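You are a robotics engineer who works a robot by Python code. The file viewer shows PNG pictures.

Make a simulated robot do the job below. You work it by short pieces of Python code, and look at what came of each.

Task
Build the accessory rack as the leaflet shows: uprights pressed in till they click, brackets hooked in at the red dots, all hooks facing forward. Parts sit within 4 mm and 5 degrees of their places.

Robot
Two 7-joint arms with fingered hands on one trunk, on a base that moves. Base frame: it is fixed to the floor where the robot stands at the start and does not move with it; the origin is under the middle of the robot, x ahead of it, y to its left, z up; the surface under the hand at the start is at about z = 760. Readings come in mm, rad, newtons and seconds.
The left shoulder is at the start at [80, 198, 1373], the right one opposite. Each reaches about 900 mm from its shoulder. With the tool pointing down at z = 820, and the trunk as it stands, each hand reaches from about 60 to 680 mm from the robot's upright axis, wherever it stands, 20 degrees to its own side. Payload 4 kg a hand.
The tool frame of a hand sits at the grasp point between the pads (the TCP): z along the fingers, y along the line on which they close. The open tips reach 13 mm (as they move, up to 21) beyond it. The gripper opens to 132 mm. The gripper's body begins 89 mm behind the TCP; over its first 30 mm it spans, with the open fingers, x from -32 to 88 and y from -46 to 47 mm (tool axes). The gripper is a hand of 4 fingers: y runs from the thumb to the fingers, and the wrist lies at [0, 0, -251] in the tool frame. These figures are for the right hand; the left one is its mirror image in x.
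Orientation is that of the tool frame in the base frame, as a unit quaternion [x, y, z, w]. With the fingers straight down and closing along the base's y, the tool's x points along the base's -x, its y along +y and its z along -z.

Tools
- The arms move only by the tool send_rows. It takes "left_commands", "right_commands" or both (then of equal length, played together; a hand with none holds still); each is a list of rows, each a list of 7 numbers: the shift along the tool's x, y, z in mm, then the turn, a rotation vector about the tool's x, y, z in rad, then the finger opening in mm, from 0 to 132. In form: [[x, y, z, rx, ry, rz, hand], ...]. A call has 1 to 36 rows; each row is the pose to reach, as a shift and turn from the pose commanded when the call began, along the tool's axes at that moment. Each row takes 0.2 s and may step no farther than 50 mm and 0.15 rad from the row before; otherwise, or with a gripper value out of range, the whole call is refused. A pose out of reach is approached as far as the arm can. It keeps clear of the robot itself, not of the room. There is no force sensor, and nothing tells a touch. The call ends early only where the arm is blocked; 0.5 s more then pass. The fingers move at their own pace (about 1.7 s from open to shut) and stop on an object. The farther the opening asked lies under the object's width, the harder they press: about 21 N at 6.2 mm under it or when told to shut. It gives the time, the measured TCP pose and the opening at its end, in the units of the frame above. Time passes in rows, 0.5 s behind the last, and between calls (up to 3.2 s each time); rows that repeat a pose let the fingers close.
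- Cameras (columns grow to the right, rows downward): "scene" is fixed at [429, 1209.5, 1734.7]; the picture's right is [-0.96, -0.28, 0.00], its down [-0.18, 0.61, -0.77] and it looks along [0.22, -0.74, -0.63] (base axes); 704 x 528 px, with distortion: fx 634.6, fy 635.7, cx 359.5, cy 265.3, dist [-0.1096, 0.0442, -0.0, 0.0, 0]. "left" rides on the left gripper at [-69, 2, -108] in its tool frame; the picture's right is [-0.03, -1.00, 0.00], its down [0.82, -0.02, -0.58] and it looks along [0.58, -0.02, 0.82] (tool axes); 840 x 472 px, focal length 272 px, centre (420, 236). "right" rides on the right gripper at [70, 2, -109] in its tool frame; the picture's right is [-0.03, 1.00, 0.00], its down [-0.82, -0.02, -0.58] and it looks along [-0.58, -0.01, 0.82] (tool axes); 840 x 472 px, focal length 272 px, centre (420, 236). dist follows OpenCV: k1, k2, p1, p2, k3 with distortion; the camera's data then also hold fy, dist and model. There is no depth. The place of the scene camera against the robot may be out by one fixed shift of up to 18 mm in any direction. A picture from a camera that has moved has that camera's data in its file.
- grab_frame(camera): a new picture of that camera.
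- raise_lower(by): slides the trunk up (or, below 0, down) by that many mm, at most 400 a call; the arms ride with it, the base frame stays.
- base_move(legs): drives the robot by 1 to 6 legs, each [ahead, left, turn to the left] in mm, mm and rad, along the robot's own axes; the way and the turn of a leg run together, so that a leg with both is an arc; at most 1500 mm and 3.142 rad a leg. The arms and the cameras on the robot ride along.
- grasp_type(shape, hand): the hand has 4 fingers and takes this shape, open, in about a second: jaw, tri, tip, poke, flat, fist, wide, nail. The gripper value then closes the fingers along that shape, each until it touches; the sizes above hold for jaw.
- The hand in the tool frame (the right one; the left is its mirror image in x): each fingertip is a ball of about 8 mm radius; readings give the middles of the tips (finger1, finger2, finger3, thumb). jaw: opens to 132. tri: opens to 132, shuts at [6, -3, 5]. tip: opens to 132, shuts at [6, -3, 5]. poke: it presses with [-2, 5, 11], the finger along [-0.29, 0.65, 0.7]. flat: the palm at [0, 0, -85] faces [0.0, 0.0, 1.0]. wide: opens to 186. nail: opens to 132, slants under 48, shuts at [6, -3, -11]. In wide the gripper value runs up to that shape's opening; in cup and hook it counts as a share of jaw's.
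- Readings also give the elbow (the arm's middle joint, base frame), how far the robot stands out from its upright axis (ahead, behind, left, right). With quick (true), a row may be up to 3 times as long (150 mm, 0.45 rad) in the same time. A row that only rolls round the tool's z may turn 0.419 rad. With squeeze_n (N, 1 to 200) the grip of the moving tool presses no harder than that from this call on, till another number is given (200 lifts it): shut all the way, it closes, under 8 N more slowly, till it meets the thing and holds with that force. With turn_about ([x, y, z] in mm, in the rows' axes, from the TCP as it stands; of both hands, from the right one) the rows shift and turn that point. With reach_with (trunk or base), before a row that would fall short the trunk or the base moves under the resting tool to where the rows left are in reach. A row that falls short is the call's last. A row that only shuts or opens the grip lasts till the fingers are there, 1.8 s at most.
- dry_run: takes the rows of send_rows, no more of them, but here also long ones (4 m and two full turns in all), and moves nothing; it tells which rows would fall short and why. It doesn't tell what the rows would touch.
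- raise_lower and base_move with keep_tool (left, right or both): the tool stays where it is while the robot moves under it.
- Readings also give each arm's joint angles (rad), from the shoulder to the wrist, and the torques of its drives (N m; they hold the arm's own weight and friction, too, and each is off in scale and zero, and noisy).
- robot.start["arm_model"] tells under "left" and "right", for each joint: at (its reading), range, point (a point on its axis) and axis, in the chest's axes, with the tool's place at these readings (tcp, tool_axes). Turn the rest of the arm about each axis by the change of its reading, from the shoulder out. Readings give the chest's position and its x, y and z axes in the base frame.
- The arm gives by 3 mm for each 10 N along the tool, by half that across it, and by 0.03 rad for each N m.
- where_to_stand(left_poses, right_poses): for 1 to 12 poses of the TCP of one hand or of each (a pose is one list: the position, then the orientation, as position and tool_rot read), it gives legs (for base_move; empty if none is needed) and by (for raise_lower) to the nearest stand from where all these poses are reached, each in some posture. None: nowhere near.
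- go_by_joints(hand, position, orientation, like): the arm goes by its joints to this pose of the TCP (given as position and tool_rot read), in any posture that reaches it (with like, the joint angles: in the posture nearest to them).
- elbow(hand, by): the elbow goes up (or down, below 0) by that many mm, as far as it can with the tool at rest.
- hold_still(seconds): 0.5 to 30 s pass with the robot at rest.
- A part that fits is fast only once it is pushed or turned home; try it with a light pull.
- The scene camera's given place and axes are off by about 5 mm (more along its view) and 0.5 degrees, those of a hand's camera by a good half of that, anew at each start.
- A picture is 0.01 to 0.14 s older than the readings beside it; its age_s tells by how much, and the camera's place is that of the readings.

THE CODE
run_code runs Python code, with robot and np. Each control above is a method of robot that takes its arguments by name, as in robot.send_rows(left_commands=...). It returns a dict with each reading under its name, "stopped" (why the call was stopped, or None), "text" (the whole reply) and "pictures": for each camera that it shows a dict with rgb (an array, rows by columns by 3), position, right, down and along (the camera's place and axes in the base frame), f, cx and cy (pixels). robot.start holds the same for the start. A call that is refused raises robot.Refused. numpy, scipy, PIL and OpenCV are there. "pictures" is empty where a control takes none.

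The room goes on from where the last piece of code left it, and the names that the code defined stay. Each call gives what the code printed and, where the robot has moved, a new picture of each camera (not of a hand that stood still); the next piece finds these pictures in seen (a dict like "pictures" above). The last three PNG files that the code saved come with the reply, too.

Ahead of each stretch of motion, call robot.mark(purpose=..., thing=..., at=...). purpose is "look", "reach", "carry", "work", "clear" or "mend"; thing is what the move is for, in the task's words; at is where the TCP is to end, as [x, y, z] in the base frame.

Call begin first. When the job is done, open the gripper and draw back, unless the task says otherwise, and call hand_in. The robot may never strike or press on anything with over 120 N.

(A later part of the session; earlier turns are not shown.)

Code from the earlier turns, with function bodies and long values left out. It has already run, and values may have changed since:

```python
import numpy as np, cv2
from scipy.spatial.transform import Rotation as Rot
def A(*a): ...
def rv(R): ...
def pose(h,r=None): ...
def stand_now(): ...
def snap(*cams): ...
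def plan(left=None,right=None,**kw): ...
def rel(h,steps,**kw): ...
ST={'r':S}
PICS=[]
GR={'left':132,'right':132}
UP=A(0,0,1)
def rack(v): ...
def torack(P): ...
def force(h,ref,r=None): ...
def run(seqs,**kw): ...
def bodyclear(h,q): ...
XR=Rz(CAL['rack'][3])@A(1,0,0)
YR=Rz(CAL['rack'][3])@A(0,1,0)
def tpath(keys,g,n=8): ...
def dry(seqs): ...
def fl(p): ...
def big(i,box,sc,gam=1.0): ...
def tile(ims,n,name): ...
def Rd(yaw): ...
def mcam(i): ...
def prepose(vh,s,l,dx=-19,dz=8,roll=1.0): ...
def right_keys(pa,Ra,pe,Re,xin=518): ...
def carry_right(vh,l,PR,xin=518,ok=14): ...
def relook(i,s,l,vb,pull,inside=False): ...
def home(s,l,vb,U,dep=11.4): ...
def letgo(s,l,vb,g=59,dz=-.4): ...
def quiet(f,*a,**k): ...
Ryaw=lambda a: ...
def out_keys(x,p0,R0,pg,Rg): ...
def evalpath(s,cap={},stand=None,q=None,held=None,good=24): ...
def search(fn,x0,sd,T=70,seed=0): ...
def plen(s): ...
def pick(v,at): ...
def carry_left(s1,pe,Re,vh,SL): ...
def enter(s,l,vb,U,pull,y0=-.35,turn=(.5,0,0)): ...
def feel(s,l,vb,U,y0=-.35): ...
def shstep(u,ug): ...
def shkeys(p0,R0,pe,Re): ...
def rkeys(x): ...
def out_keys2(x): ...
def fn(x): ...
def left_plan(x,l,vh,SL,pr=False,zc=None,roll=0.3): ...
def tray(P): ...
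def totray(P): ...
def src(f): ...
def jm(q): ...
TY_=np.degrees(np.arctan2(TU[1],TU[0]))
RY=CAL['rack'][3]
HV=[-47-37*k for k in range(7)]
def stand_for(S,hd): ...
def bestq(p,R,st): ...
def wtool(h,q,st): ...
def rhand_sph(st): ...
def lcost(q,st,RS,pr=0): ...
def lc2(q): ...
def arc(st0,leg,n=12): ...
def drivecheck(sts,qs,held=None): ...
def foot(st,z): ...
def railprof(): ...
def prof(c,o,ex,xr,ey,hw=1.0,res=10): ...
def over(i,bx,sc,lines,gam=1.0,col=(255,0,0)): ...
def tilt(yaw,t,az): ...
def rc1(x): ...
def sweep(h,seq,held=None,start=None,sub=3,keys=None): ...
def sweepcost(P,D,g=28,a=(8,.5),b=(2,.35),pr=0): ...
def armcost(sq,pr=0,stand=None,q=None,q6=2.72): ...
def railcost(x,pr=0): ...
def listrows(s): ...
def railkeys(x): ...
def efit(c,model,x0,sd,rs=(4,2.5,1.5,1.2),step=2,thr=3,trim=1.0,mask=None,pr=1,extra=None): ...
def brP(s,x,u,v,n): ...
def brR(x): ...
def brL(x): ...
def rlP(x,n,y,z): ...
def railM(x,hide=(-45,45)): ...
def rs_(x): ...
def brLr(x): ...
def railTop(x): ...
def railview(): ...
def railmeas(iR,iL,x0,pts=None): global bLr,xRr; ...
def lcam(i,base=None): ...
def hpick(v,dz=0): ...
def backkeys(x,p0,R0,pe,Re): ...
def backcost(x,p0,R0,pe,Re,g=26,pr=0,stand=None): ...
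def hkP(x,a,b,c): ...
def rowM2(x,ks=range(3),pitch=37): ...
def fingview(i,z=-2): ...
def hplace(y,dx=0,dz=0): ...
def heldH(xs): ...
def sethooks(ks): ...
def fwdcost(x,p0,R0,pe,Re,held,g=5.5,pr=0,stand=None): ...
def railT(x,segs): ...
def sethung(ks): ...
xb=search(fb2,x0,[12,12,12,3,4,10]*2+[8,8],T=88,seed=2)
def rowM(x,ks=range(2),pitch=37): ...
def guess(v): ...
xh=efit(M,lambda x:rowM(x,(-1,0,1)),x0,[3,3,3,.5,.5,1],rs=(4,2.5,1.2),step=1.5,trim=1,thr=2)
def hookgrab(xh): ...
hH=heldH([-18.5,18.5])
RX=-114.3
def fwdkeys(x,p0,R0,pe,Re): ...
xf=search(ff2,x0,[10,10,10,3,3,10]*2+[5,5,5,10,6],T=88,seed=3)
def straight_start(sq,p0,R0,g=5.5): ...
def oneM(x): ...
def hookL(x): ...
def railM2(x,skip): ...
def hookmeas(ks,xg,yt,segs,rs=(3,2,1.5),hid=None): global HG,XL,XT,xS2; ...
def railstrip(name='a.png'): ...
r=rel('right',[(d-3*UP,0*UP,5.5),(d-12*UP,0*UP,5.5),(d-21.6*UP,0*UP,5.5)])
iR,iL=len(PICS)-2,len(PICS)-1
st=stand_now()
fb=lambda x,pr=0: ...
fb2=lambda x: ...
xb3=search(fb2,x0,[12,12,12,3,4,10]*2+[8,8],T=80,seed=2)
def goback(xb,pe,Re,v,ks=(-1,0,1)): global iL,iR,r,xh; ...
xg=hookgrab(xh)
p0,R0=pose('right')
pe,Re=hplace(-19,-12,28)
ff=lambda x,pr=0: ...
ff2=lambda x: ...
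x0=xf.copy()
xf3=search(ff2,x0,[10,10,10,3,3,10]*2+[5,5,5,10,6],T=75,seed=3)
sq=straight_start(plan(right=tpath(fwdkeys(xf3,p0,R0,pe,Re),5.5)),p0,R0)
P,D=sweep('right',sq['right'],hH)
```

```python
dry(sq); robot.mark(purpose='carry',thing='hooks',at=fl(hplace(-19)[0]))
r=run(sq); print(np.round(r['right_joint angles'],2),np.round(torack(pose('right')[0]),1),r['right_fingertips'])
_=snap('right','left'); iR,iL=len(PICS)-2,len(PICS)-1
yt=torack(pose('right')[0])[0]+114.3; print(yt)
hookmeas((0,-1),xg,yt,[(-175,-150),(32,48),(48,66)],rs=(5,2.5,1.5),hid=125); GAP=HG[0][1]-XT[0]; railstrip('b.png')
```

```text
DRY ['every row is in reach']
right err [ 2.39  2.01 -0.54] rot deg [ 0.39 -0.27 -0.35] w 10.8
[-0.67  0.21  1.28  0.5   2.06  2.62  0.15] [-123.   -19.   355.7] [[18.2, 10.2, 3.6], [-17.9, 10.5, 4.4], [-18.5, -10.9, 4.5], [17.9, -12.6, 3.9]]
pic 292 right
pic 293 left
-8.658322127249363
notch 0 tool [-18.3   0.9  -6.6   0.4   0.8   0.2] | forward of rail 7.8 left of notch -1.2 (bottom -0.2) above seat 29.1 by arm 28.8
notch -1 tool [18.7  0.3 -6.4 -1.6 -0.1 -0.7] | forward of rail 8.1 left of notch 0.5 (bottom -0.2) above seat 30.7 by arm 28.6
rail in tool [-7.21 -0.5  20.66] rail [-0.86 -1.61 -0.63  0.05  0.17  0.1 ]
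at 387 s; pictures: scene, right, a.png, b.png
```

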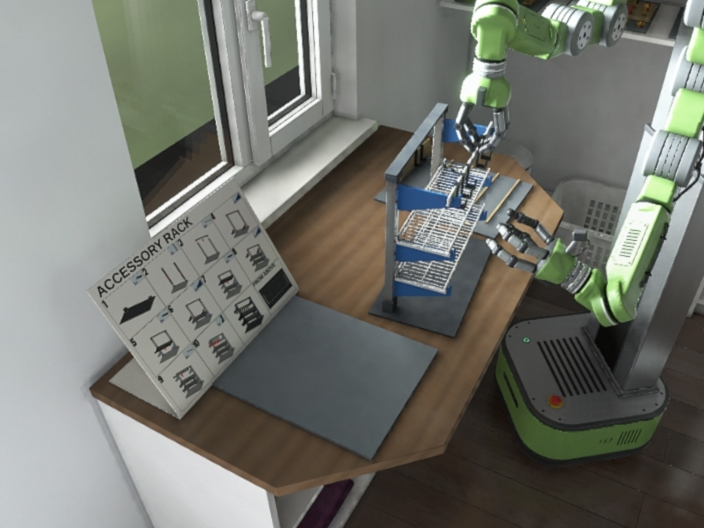

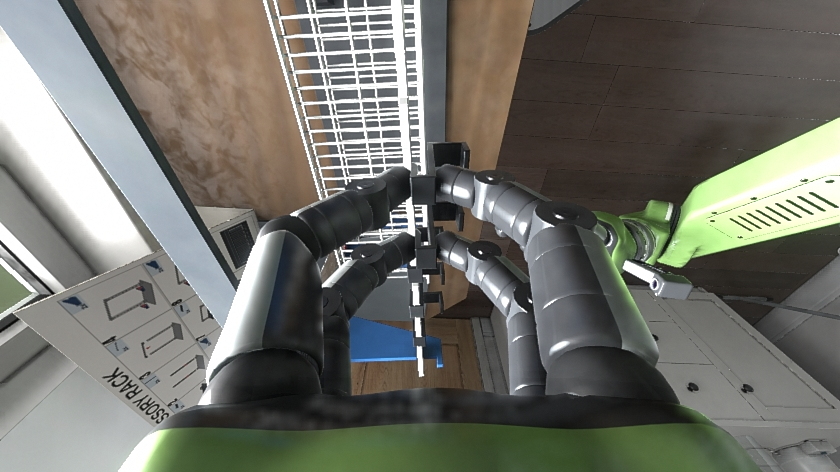

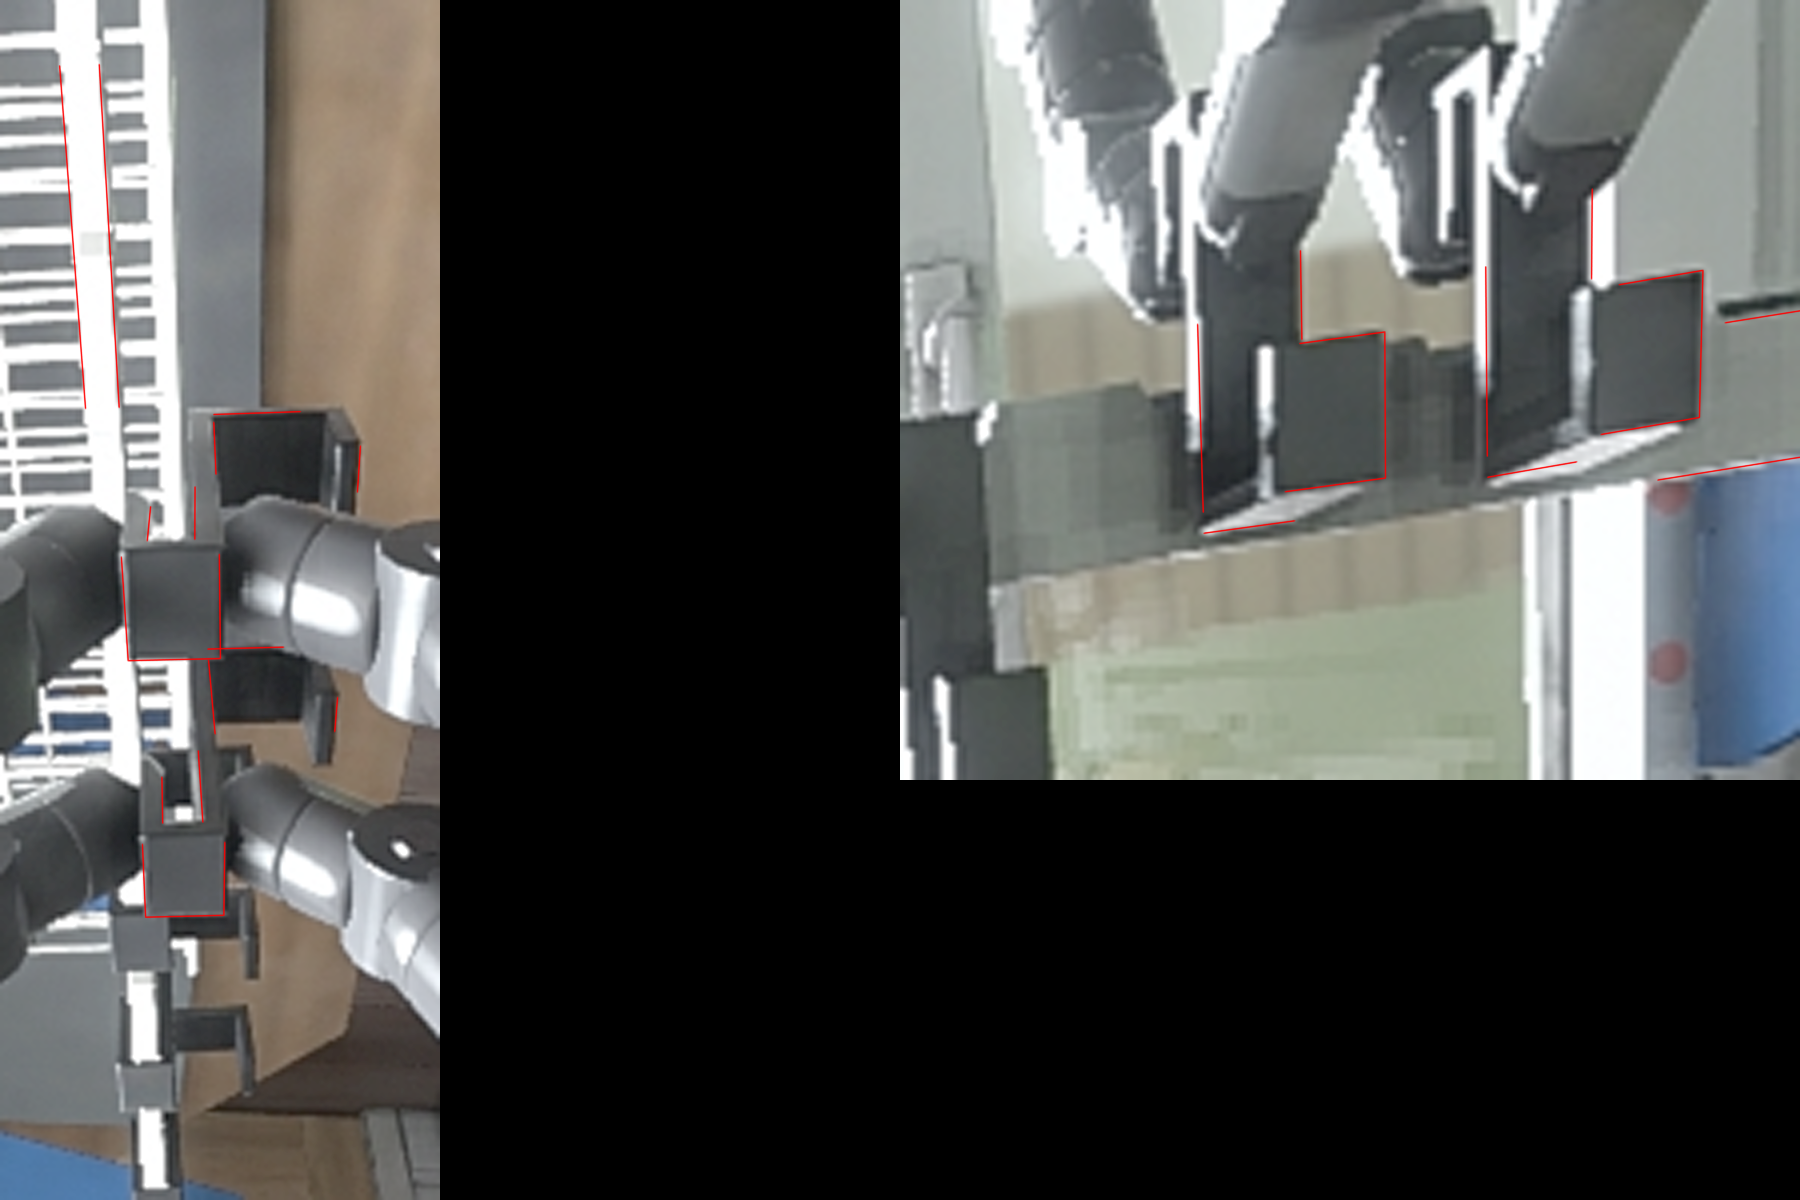

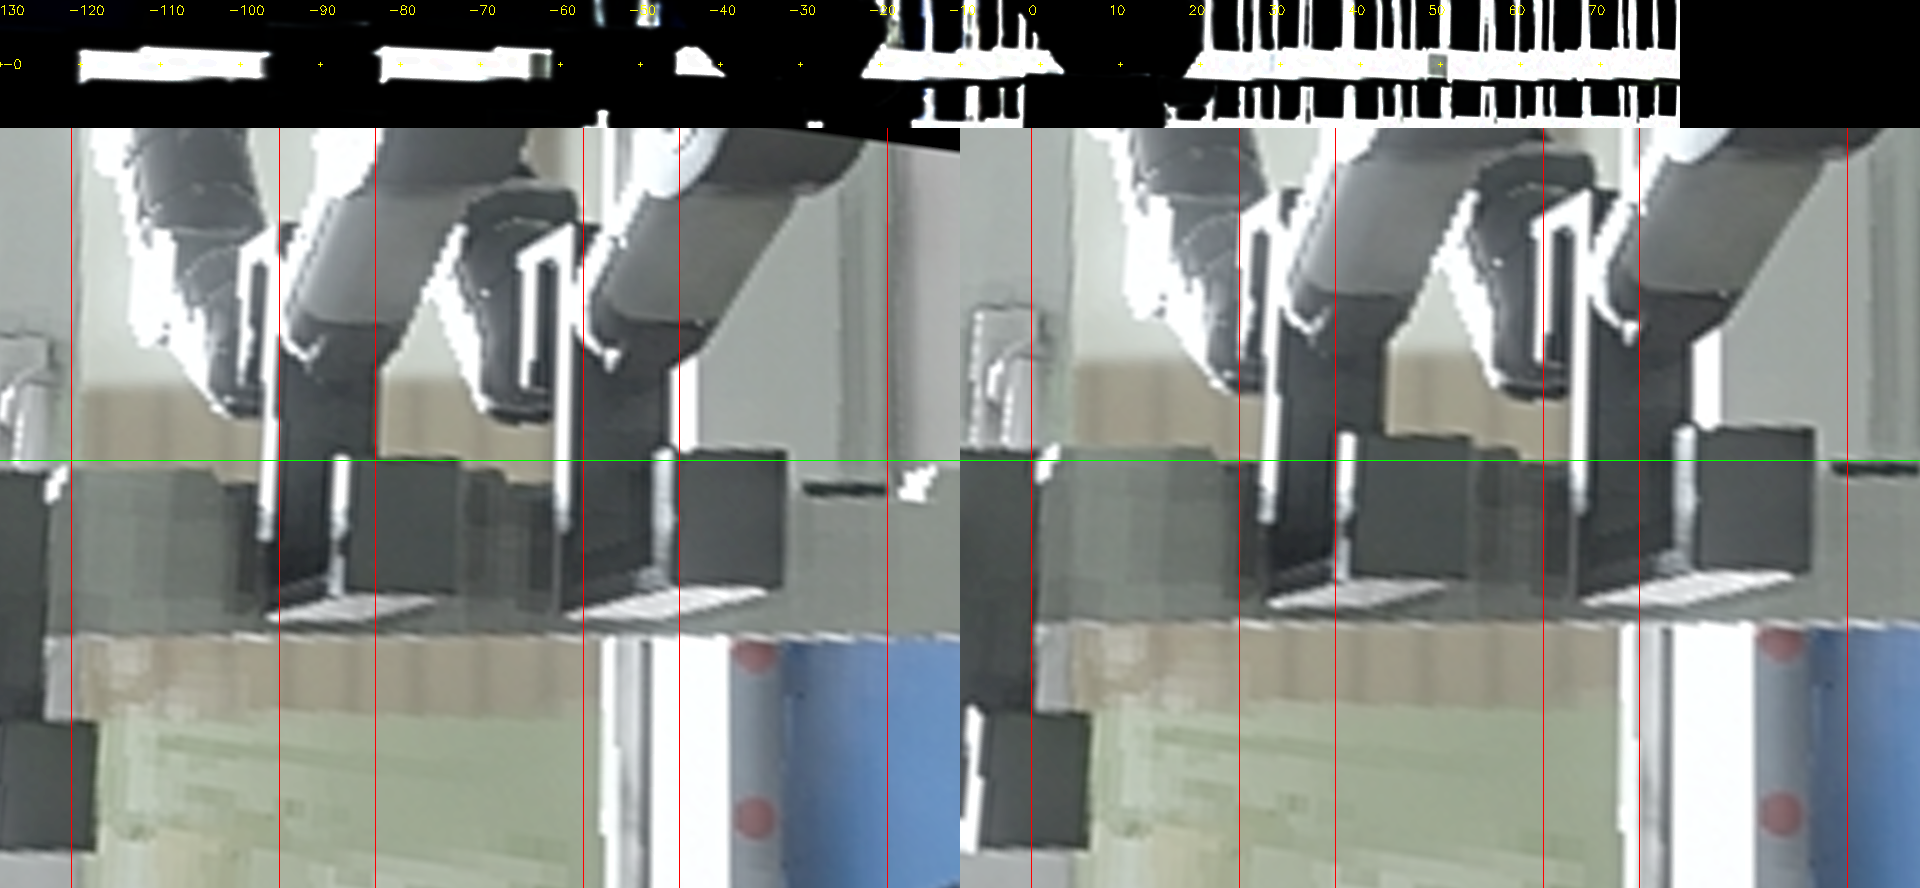

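```python
ref=ST['r']
r=rel('right',[(8.2*XR-.4*YR-8*UP,0*UP,5.5)])
_=snap('right','left'); iR,iL=len(PICS)-2,len(PICS)-1
hookmeas((0,-1),xg,.5,[(-175,-150),(32,48),(48,66)],rs=(3,2,1.5),hid=125); GAP=HG[0][1]-XT[0]; railstrip('b.png')
tile([big(iR,(390,130,470,330),6,.7)],1,'a.png')
```

```text
right p [ 530.9   57.1 1115.3] err [0.99 1.16 0.86] rot deg [ 0.39 -0.27 -0.35] w 10.3
pic 294 right
pic 295 left
notch 0 tool [-18.1   0.6  -6.1  -0.8   0.2   0.4] | forward of rail 0.7 left of notch -0.7 (bottom -0.0) above seat 22.3 by arm 21.6
notch -1 tool [18.7  0.2 -6.4 -1.6  0.1  0.2] | forward of rail 1.0 left of notch 1.0 (bottom -0.6) above seat 24.2 by arm 21.9
rail in tool [-0.11 -0.57 14.06] rail [-0.83 -1.89 -0.48  0.1   0.16  0.05]
at 389 s; pictures: scene, right, b.png, a.png
```

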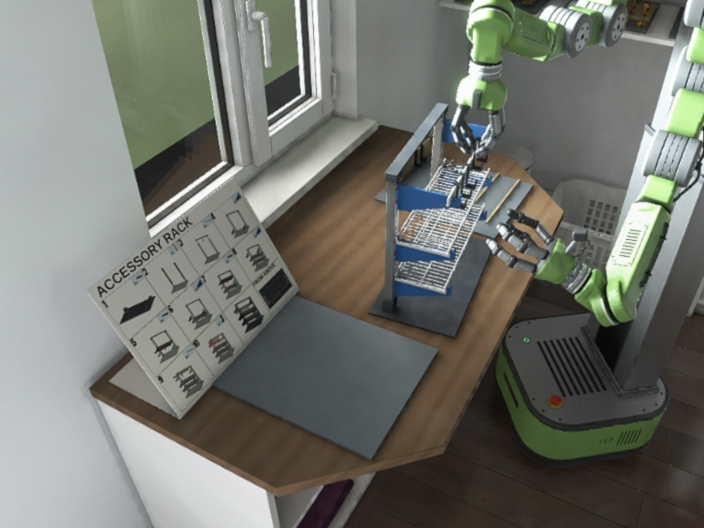

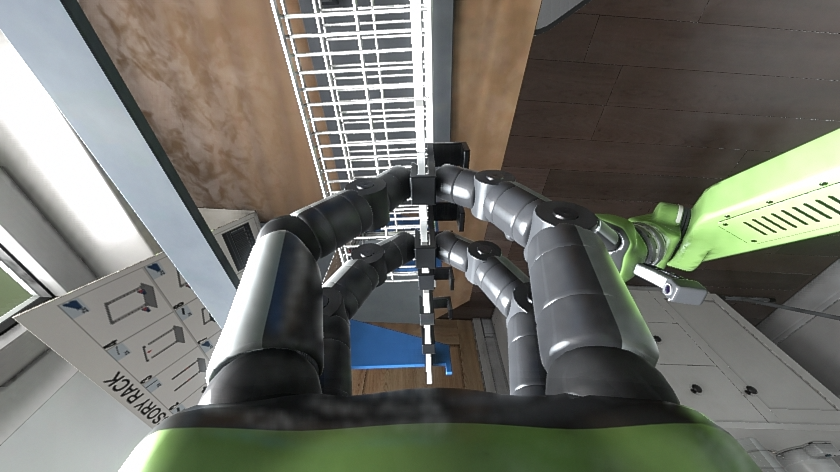

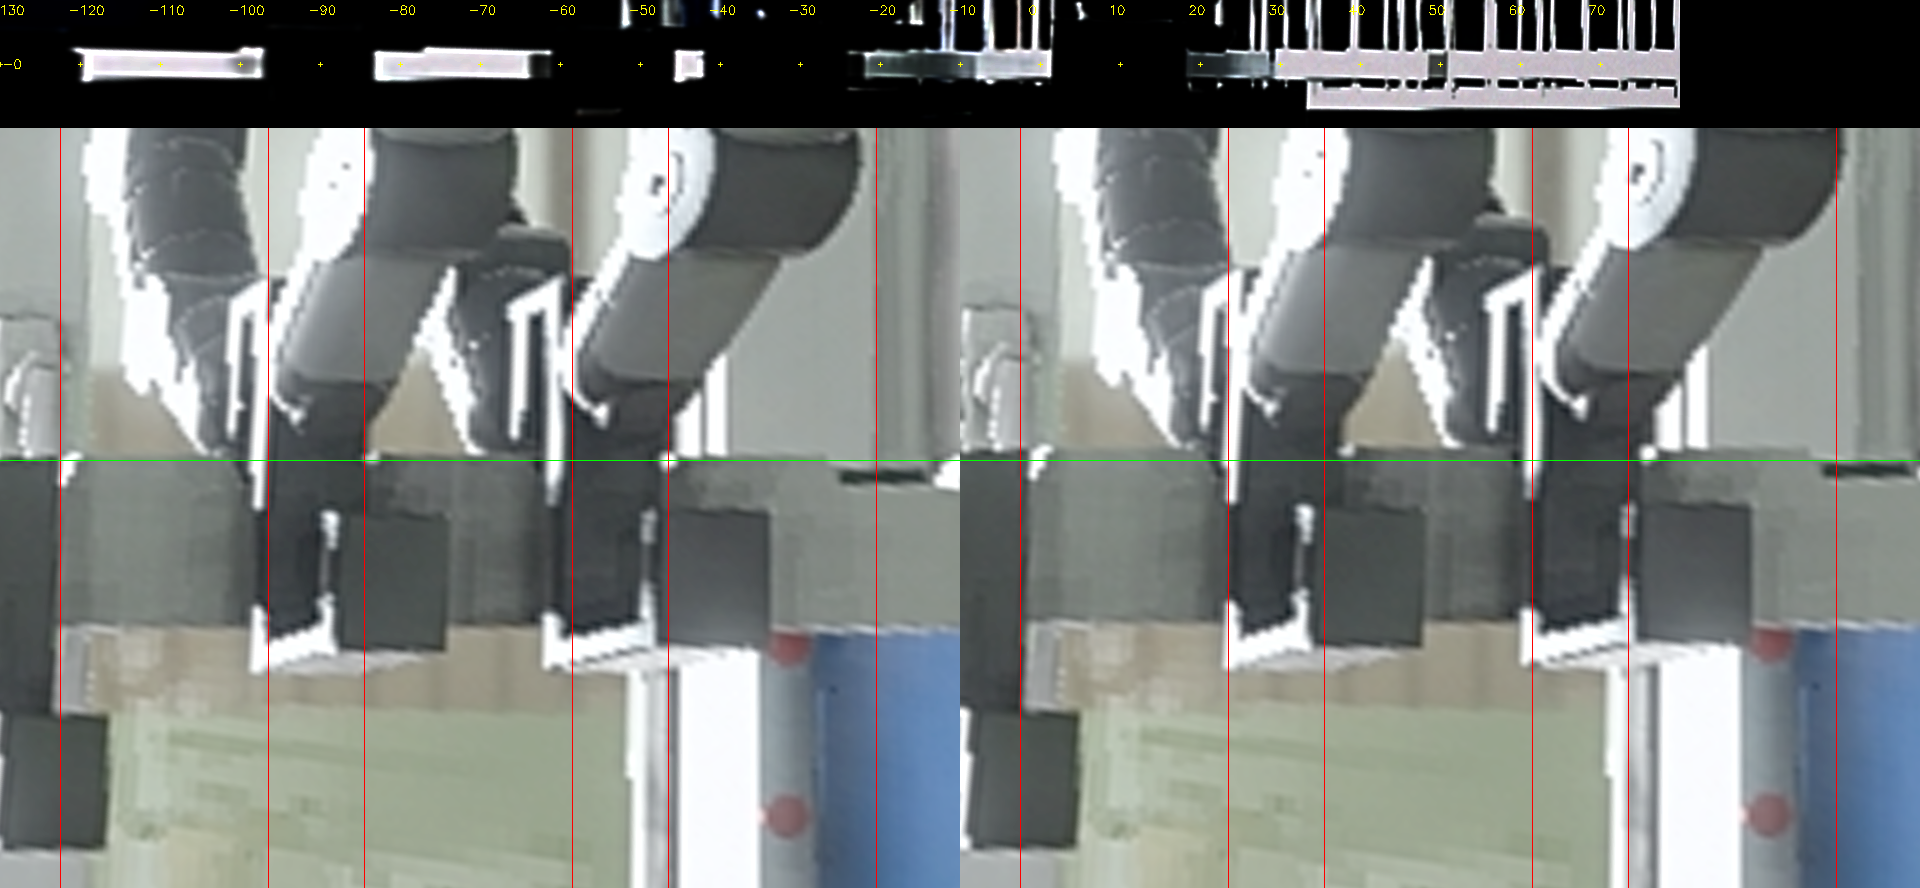

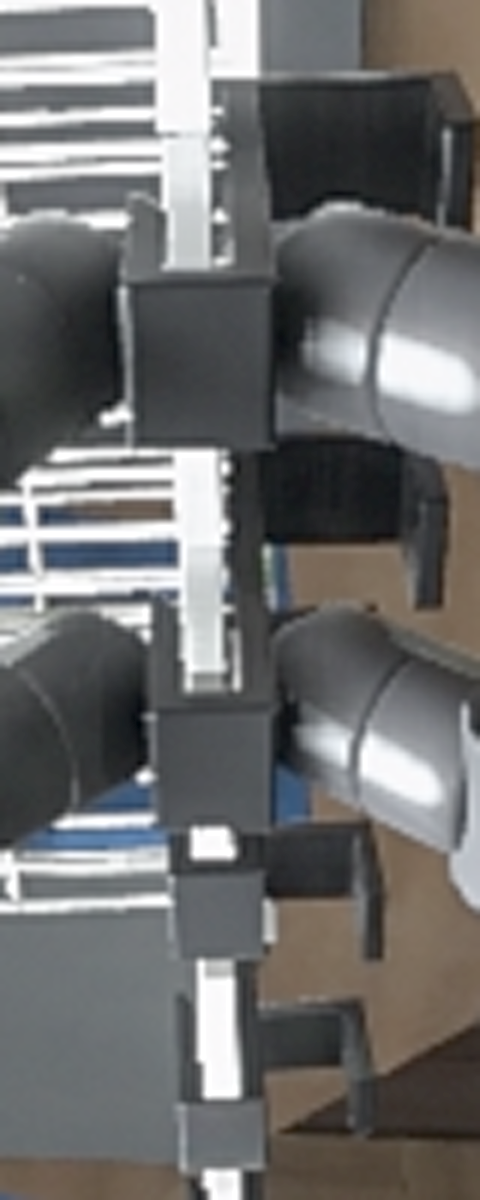

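```python
d=.7*XR-.3*YR
r=rel('right',[(d-3*UP,0*UP,5.5),(d-12*UP,0*UP,5.5),(d-22*UP,0*UP,5.5)])
print(force('right',ref),np.round(torack(pose('right')[0]),1),r['right_fingertips'])
_=snap('right','left'); iR,iL=len(PICS)-2,len(PICS)-1
XT[2]=torack(pose('right')[0])[2]-335; GAP=0; railstrip('b.png'); tile([big(iR,(390,130,470,330),6,.7)],1,'a.png')
sethung([0,-1]); TL=7.
p0,R0=pose('right'); pe,_=hpick(-213.5,31); Re=tilt(TY_-90,TL,TY_+90); GR['right']=26; print(np.round(Re,2))
x0=xb3.copy(); x0[1]-=15; x0[7]-=25; x0[12]=0; x0[13]=30
fb=lambda x,pr=0: backcost(x,p0,R0,pe,Re,pr=pr)
fb2=lambda x: fb(x)+max(0,-x[10])**2*.5
print(fb(x0,1)); xb4=search(fb2,x0,[12,12,12,3,4,10]*2+[8,8],T=75,seed=2); fb(xb4,1)
sq=plan(right=tpath(backkeys(xb4,p0,R0,pe,Re),26)); listrows(sq['right']); GR['right']=5.5
```

```text
right p [ 531.2   56.5 1092.3] err [ 0.63  0.93 -0.14] rot deg [ 0.15 -0.17 -0.19] w 10.3
[ 0.9  0.4 -2.  -0.   0.2 -0. ] [-115.7  -21.   326.1] [[18.2, 10.2, 3.6], [-18.1, 10.6, 5.5], [-18.4, -11.3, 5.2], [17.9, -12.6, 3.9]]
pic 296 right
pic 297 left
[[-0.26 -0.97  0.03]
 [-0.96  0.26  0.12]
 [-0.12 -0.   -0.99]]
mid-way: ['hand/upR 38@6', 'hand/bar 30@6', 'hand/br-12 35@6', 'hand/railS 34@2', 'hand/hk0 38@2', 'hand/hk-1 33@2']
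right rows 19 {'err': 0.04, 'dq': 0.31, 'q6': 1.81, 'lim': 0.04} q [ 0.58  0.    0.7   0.81  2.69  1.81 -0.46]
  clear: right/finger/hk-1 2@0; right/finger/hk0 3@0; right/finger/railS 11@0; right/finger/hooks 11@18; right/column 18@10; right/finger/board 20@18; right/finger/hk1 29@0; arms 117@(0, 'finger', 'finger')
726.5236266475889
tries 185 cost 443.1 [546.2, -88.7, 1148.76, -103.85, 17.12, 91.2, 655.65, -229.58, 1000.06, -111.62, -7.09, 68.75, -4.16, 39.31]
mid-way: ['hand/upR 29@6', 'hand/bar 22@6', 'hand/br-12 23@6', 'hand/railS 28@5', 'hand/hk0 37@2', 'hand/hk-1 33@2']
right rows 19 {'err': 0.06, 'dq': 0.28, 'q6': 1.78, 'lim': 0.1} q [ 0.58 -0.02  0.77  0.74  2.71  1.78 -0.44]
  clear: right/finger/hk-1 2@0; right/finger/hk0 2@0; right/finger/railS 11@0; right/finger/hooks 11@18; right/finger/board 20@18; right/finger/br-12 25@5; right/finger/bar 26@6; right/column 28@10; right/finger/hk1 29@0; arms 117@(0, 'finger', 'finger')
[ 531.   53. 1116.] [-116.  -24.  349.] -97 0 26
[ 532.   31. 1145.] [-112.  -47.  378.] -97 3 26
[ 534.   -1. 1161.] [-107.  -78.  394.] -99 8 26
[ 538.  -39. 1162.] [ -98. -115.  395.] -101 13 26
[ 544.  -75. 1152.] [ -88. -151.  386.] -104 16 26
[ 554. -109. 1135.] [ -74. -183.  369.] -106 17 26
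[ 568. -137. 1113.] [ -57. -209.  347.] -108 15 26
[ 585. -161. 1087.] [ -37. -231.  321.] -110 10 26
[ 604. -181. 1060.] [ -16. -249.  294.] -111 4 26
[ 625. -201. 1033.] [   7. -266.  267.] -112 3 26
[ 647. -222. 1009.] [  32. -284.  243.] -112 6 26
[ 669. -247.  988.] [  56. -306.  222.] -111 7 26
[ 690. -274.  970.] [  80. -331.  204.] -110 5 26
[ 708. -304.  953.] [ 102. -359.  186.] -109 2 26
[ 723. -335.  933.] [ 120. -387.  167.] -107 1 26
[ 734. -364.  911.] [ 134. -416.  144.] -106 4 26
[ 740. -390.  886.] [ 143. -441.  120.] -105 6 26
[ 743. -412.  863.] [ 148. -462.   96.] -105 7 26
[ 743. -420.  852.] [ 150. -470.   86.] -105 7 26
at 390 s; pictures: scene, right, b.png, a.png
```

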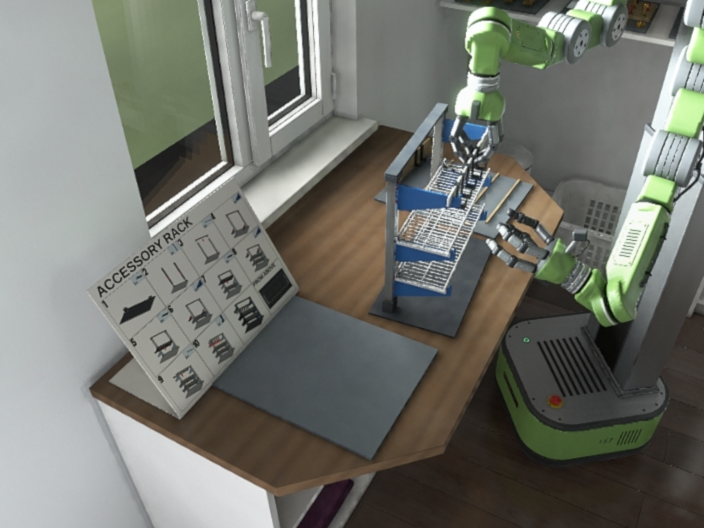

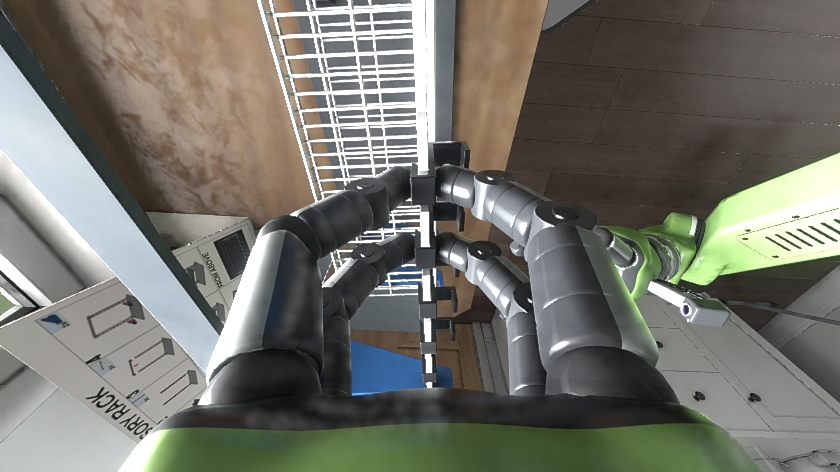

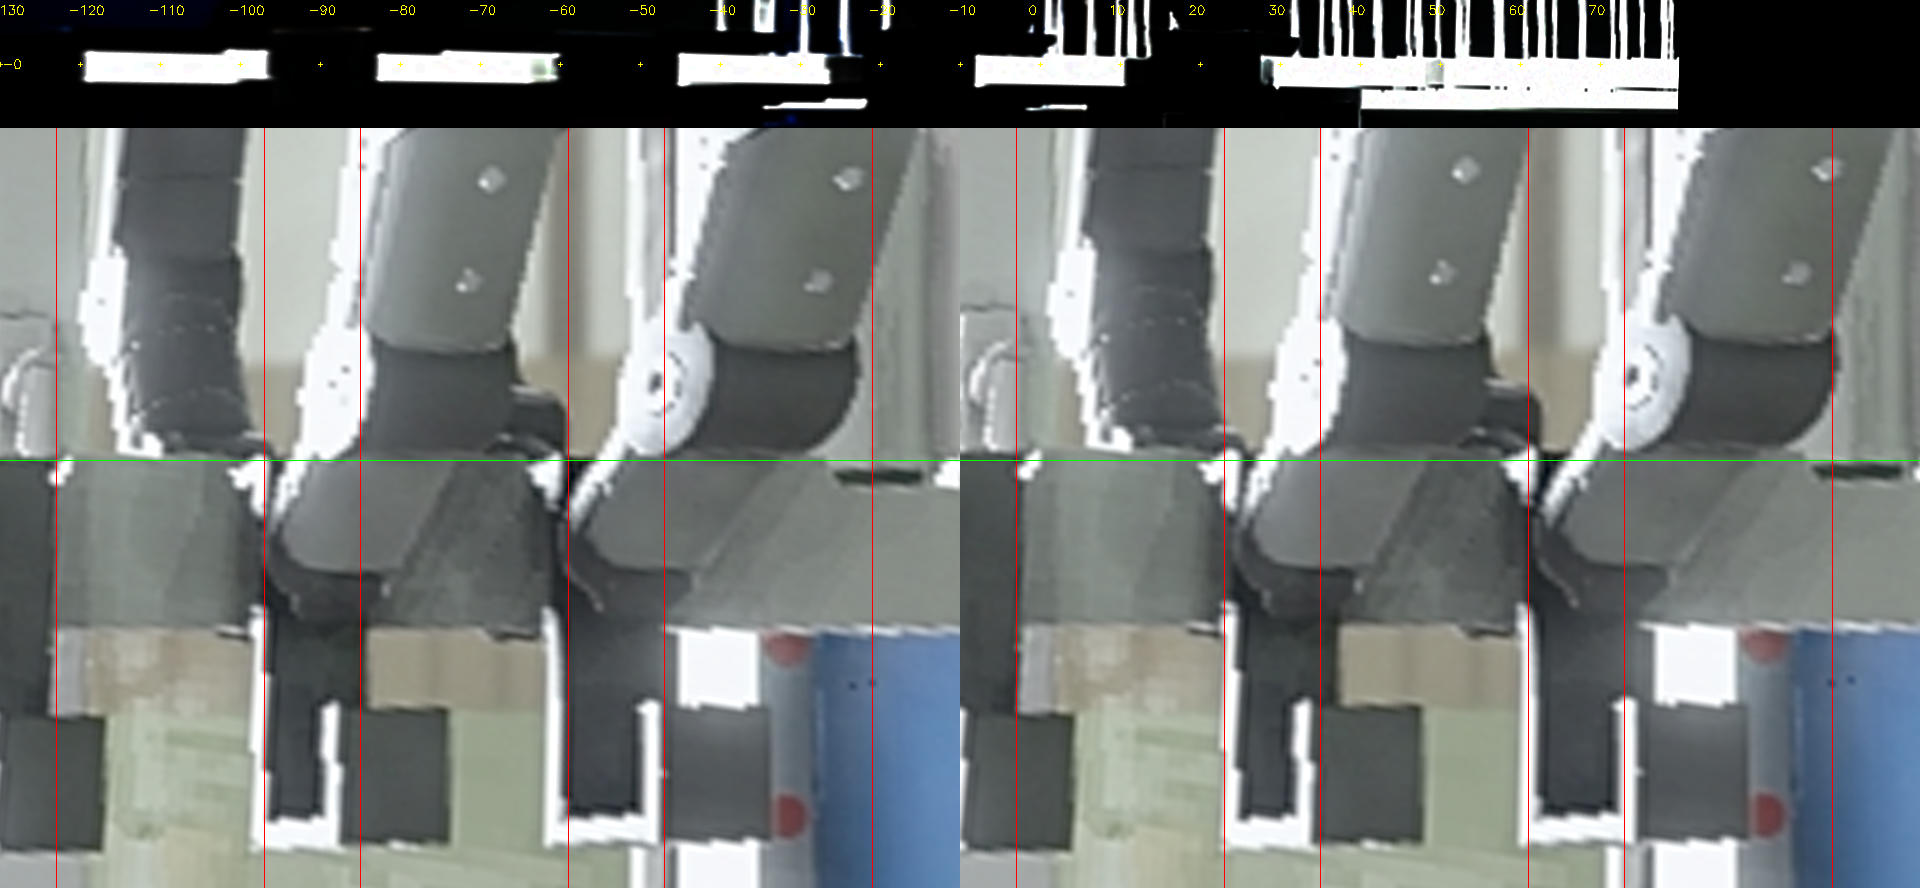

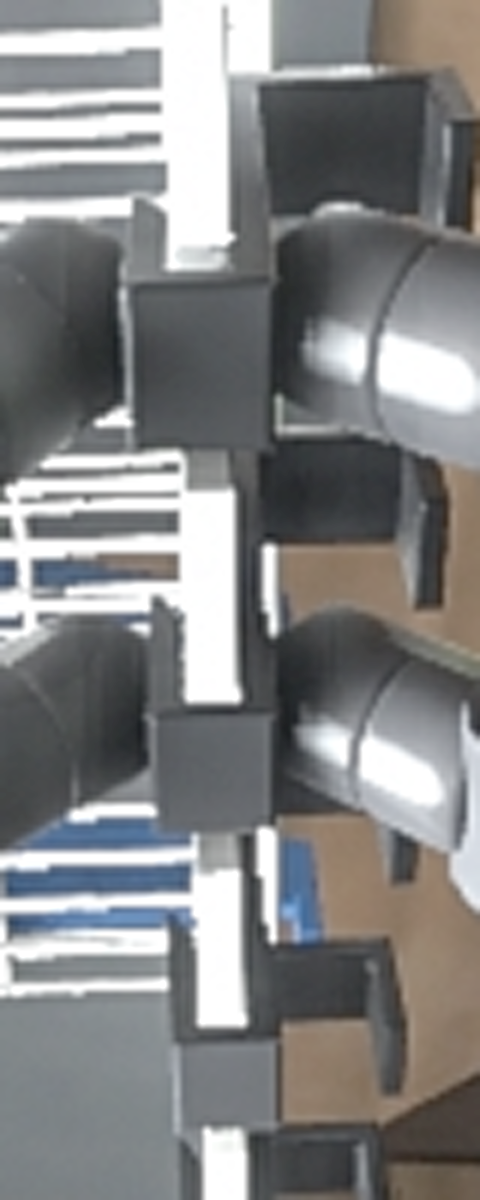

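```python
goback(xb4,pe,Re,HV[5],ks=(0,1))
```

```text
right p [ 531.2   56.4 1091.8] err [ 0.63  0.83 -0.64] rot deg [ 0.15 -0.17 -0.03] w 25.8
right err [-0.8  -3.14 -1.2 ] rot deg [-0.05  0.03 -0.07] w 25.9
[ 0.58 -0.01  0.74  0.79  2.69  1.82 -0.46] [ 163.5 -216.7  850.8]
pic 298 right
pic 299 left
[18.31  0.   24.06  0.01  6.95 -0.07]
fit [17.27  3.27 24.25  1.34  7.07 -0.11] sd [0.11 0.05 0.26 0.52 0.1  0.11] n 123 rms 1.12
at 395 s; pictures: scene, right, a.png
```

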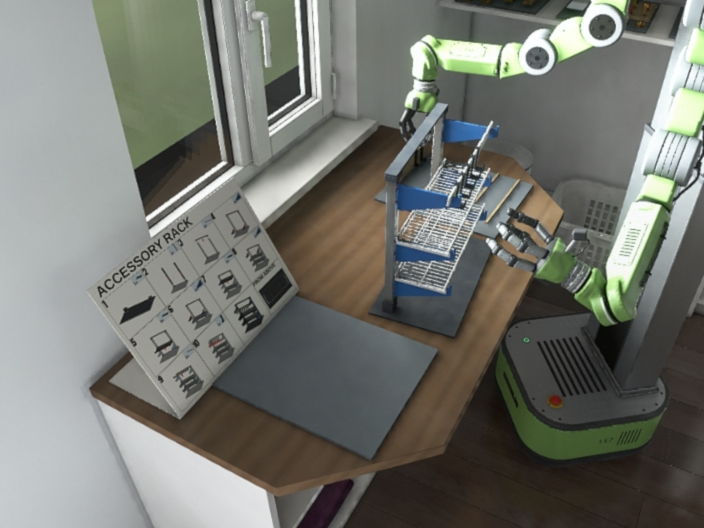

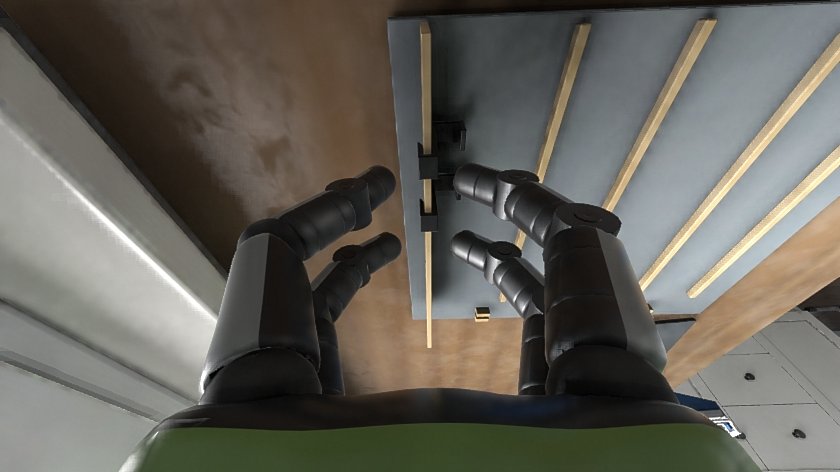

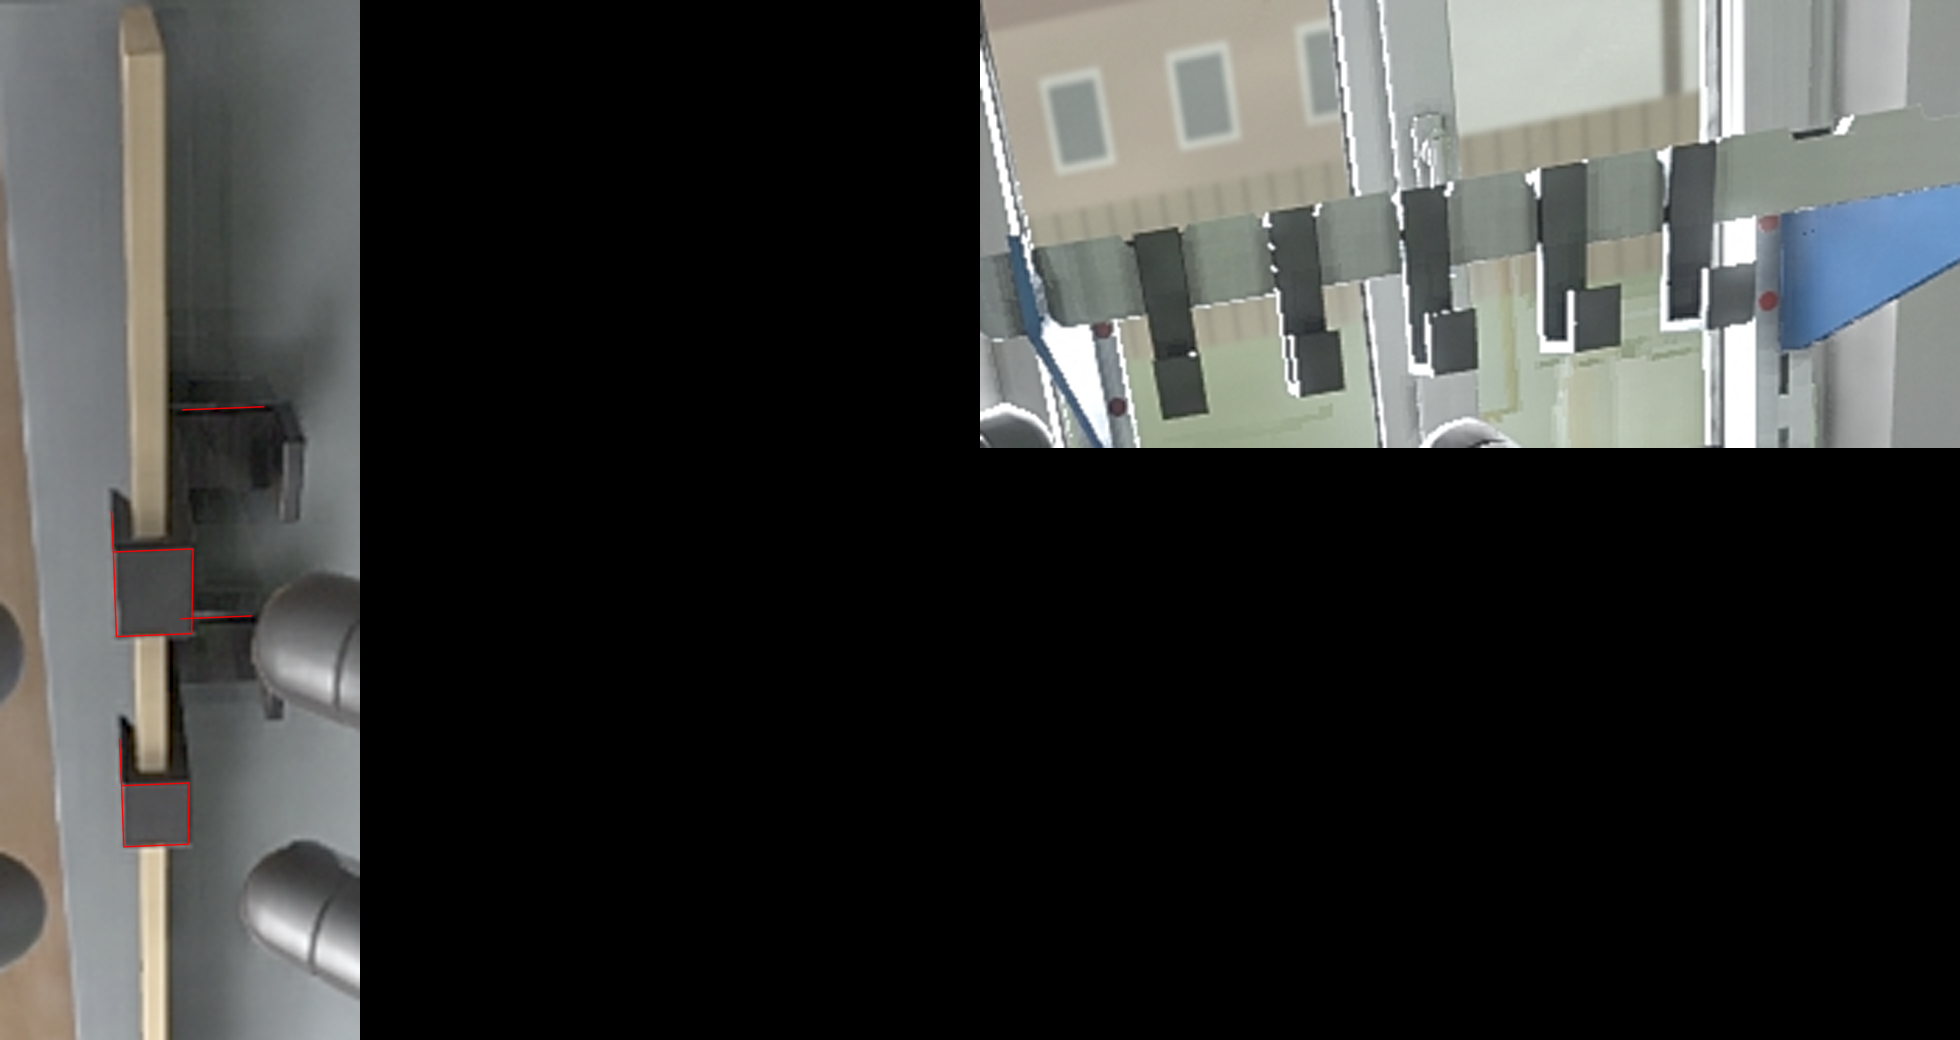

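```python
p,T=pose('right'); d=T@(xh[:3]-A(17.2,.9,-8.6)); print(d)
r=rel('right',[(d*A(.8,.8,.55),0*UP,24),(d,0*UP,20),(d,0*UP,5.5),(d,0*UP,5.5)],squeeze_n=7)
print(np.round(totray(pose('right')[0]),1),r['right_fingertips'],r['right_gripper_width'])
_=snap('right'); M=mcam(len(PICS)-1)
def m2(x):
    L=[]
    for k in range(2):
        f=lambda a,b,c=0: hkP(x,a-37*k,b,c)
        L+=[(f(6,-5),f(6,5)),(f(-6,-5),f(-6,5)),(f(-6,-5),f(6,-5)),(f(-6,5),f(6,5)),(f(6,7,48.5),f(6,17,48.5))]
    return L
xg=efit(M,m2,[17.2,.9,-8.6,0,7,0],[3,3,3,.5,.5,1],rs=(4,2,1.2),step=1.5,trim=1,thr=2)
tile([over(M,(380,100,480,290),6,[s[:2] for s in m2(xg)],.55)],1,'a.png')
sethooks([]); p0,R0=pose('right'); Ry=Rot.from_rotvec(np.radians([0,TL,0])).as_matrix()
hH=np.array([[*(A(17.2,0,-8.6)+Ry@A(-37*k,y+1,z+6)),6.5] for k in(0,1) for y,z in((0,0),(0,8),(2,18),(2,28),(2,38),(10,38),(18,38),(18,31))])
Re=tilt(RY-90,TL,RY+90); pe=rack(A(RX+1.2-12,-114-1.8+.5,333.5+28))-Re@A(17.2,0,-8.6); print(np.round(torack(pe),1))
ff=lambda x,pr=0: fwdcost(x,p0,R0,pe,Re,hH,pr=pr); ff2=lambda x: ff(x)+max(0,-x[14]-18)*3
x0=xf3.copy(); x0[1]-=25; x0[12]=-8; x0[13]=20; x0[7]-=20; x0[10]=25
print(ff(x0,1)); xf4=search(ff2,x0,[10,10,10,3,3,10]*2+[5,5,5,10,6],T=75,seed=3); print(ff(xf4,1))
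sq=straight_start(plan(right=tpath(fwdkeys(xf4,p0,R0,pe,Re),5.5)),p0,R0); listrows(sq['right'])
P,D=sweep('right',sq['right'],hH); print({k:(round(d.min()),round(d.argmin()/3)) for k,d in D.items() if d.min()<24})
```

```text
[ -1.29   4.39 -32.61]
right p [ 741.8 -417.3  819. ] err [-0.01 -1.32 -0.39] rot deg [-0.05  0.03 -0.07] w 10.5
[ 161.5 -210.9  819. ] [[18.1, 10.3, 4.5], [-18.1, 11.0, 4.2], [-17.3, -11.9, 4.0], [18.3, -10.6, 5.3]] 10.5
pic 300 right
fit [18.54  0.45 -9.32 -0.36  6.37 -0.56] sd [0.1  0.06 0.19 0.58 0.09 0.14] n 114 rms 1.68
[-125.1  -97.2  355.1]
mid-way: ['hand/board 39@2', 'held/bar 36@12', 'held/br-12 23@16', 'held/board 15@2', 'held/railS 19@16']
right rows 19 {'err': 0.06, 'dq': 0.23, 'q6': 1.79, 'lim': 0.13} q [-0.58 -0.28  1.51  0.9   2.03  2.72 -0.01]
  clear: right/finger/railS 4@18; right/finger/board 6@0; right/column 23@9; right/finger/br-12 28@18; right/finger/hk-1 29@18; arms 170@(18, 'finger', 'finger')
434.94304397990595
tries 157 cost 341.5 [683.81, -204.12, 994.51, -84.67, -0.94, 37.49, 557.37, -120.74, 1173.47, -100.56, 25.15, 30.26, -18.48, 26.2, -13.0, 5.08, 29.26]
mid-way: ['hand/bar 36@12', 'hand/board 35@2', 'held/upR 29@13', 'held/bar 23@13', 'held/br-12 22@16', 'held/board 15@2', 'held/railS 22@17']
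right rows 20 {'err': 0.05, 'dq': 0.18, 'q6': 1.79, 'lim': 0.1} q [-0.58 -0.27  1.49  0.93  2.    2.76 -0.03]
  clear: right/finger/railS 4@19; right/finger/board 5@0; right/finger/br-12 28@19; right/column 29@9; right/finger/hk-1 29@19; arms 170@(19, 'finger', 'finger')
341.5472865072731
[ 742. -417.  833.] [ 148. -467.   67.] -105 7 6
[ 742. -417.  853.] [ 148. -467.   87.] -105 7 6
[ 731. -401.  873.] [ 135. -452.  107.] -104 7 6
[ 718. -377.  898.] [ 119. -430.  132.] -102 6 6
[ 706. -346.  917.] [ 105. -400.  151.] -99 4 6
[ 699. -312.  934.] [  94. -367.  167.] -95 3 6
[ 694. -277.  949.] [  85. -333.  183.] -91 2 6
[ 691. -243.  967.] [  77. -300.  201.] -87 3 6
[ 685. -214.  990.] [  68. -272.  223.] -85 2 6
[ 674. -193. 1019.] [  55. -252.  252.] -85 2 6
[ 659. -181. 1052.] [  39. -243.  285.] -87 8 6
[ 641. -174. 1085.] [  20. -237.  318.] -90 13 6
[ 620. -166. 1116.] [  -2. -232.  349.] -93 19 6
[ 596. -154. 1143.] [ -27. -222.  376.] -95 23 6
[ 572. -134. 1163.] [ -53. -206.  397.] -97 25 6
[ 548. -107. 1175.] [ -80. -181.  409.] -98 25 6
[ 528.  -75. 1178.] [-104. -152.  412.] -98 22 6
[ 511.  -43. 1172.] [-124. -123.  406.] -98 18 6
[ 504.  -21. 1156.] [-134. -101.  390.] -97 12 6
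[ 507.  -14. 1133.] [-131.  -94.  367.] -97 8 6
[ 513.  -18. 1121.] [-125.  -97.  355.] -97 7 6
{('hand', 'board'): (-1, 0), ('hand', 'railS'): (5, 21), ('held', 'table'): (20, 0), ('held', 'tray'): (13, 0), ('held', 'bar'): (23, 14), ('held', 'br-12'): (22, 17), ('held', 'board'): (-6, 0), ('held', 'railS'): (6, 21), ('held', 'hk-1'): (22, 20)}
at 398 s; pictures: scene, right, a.png
```

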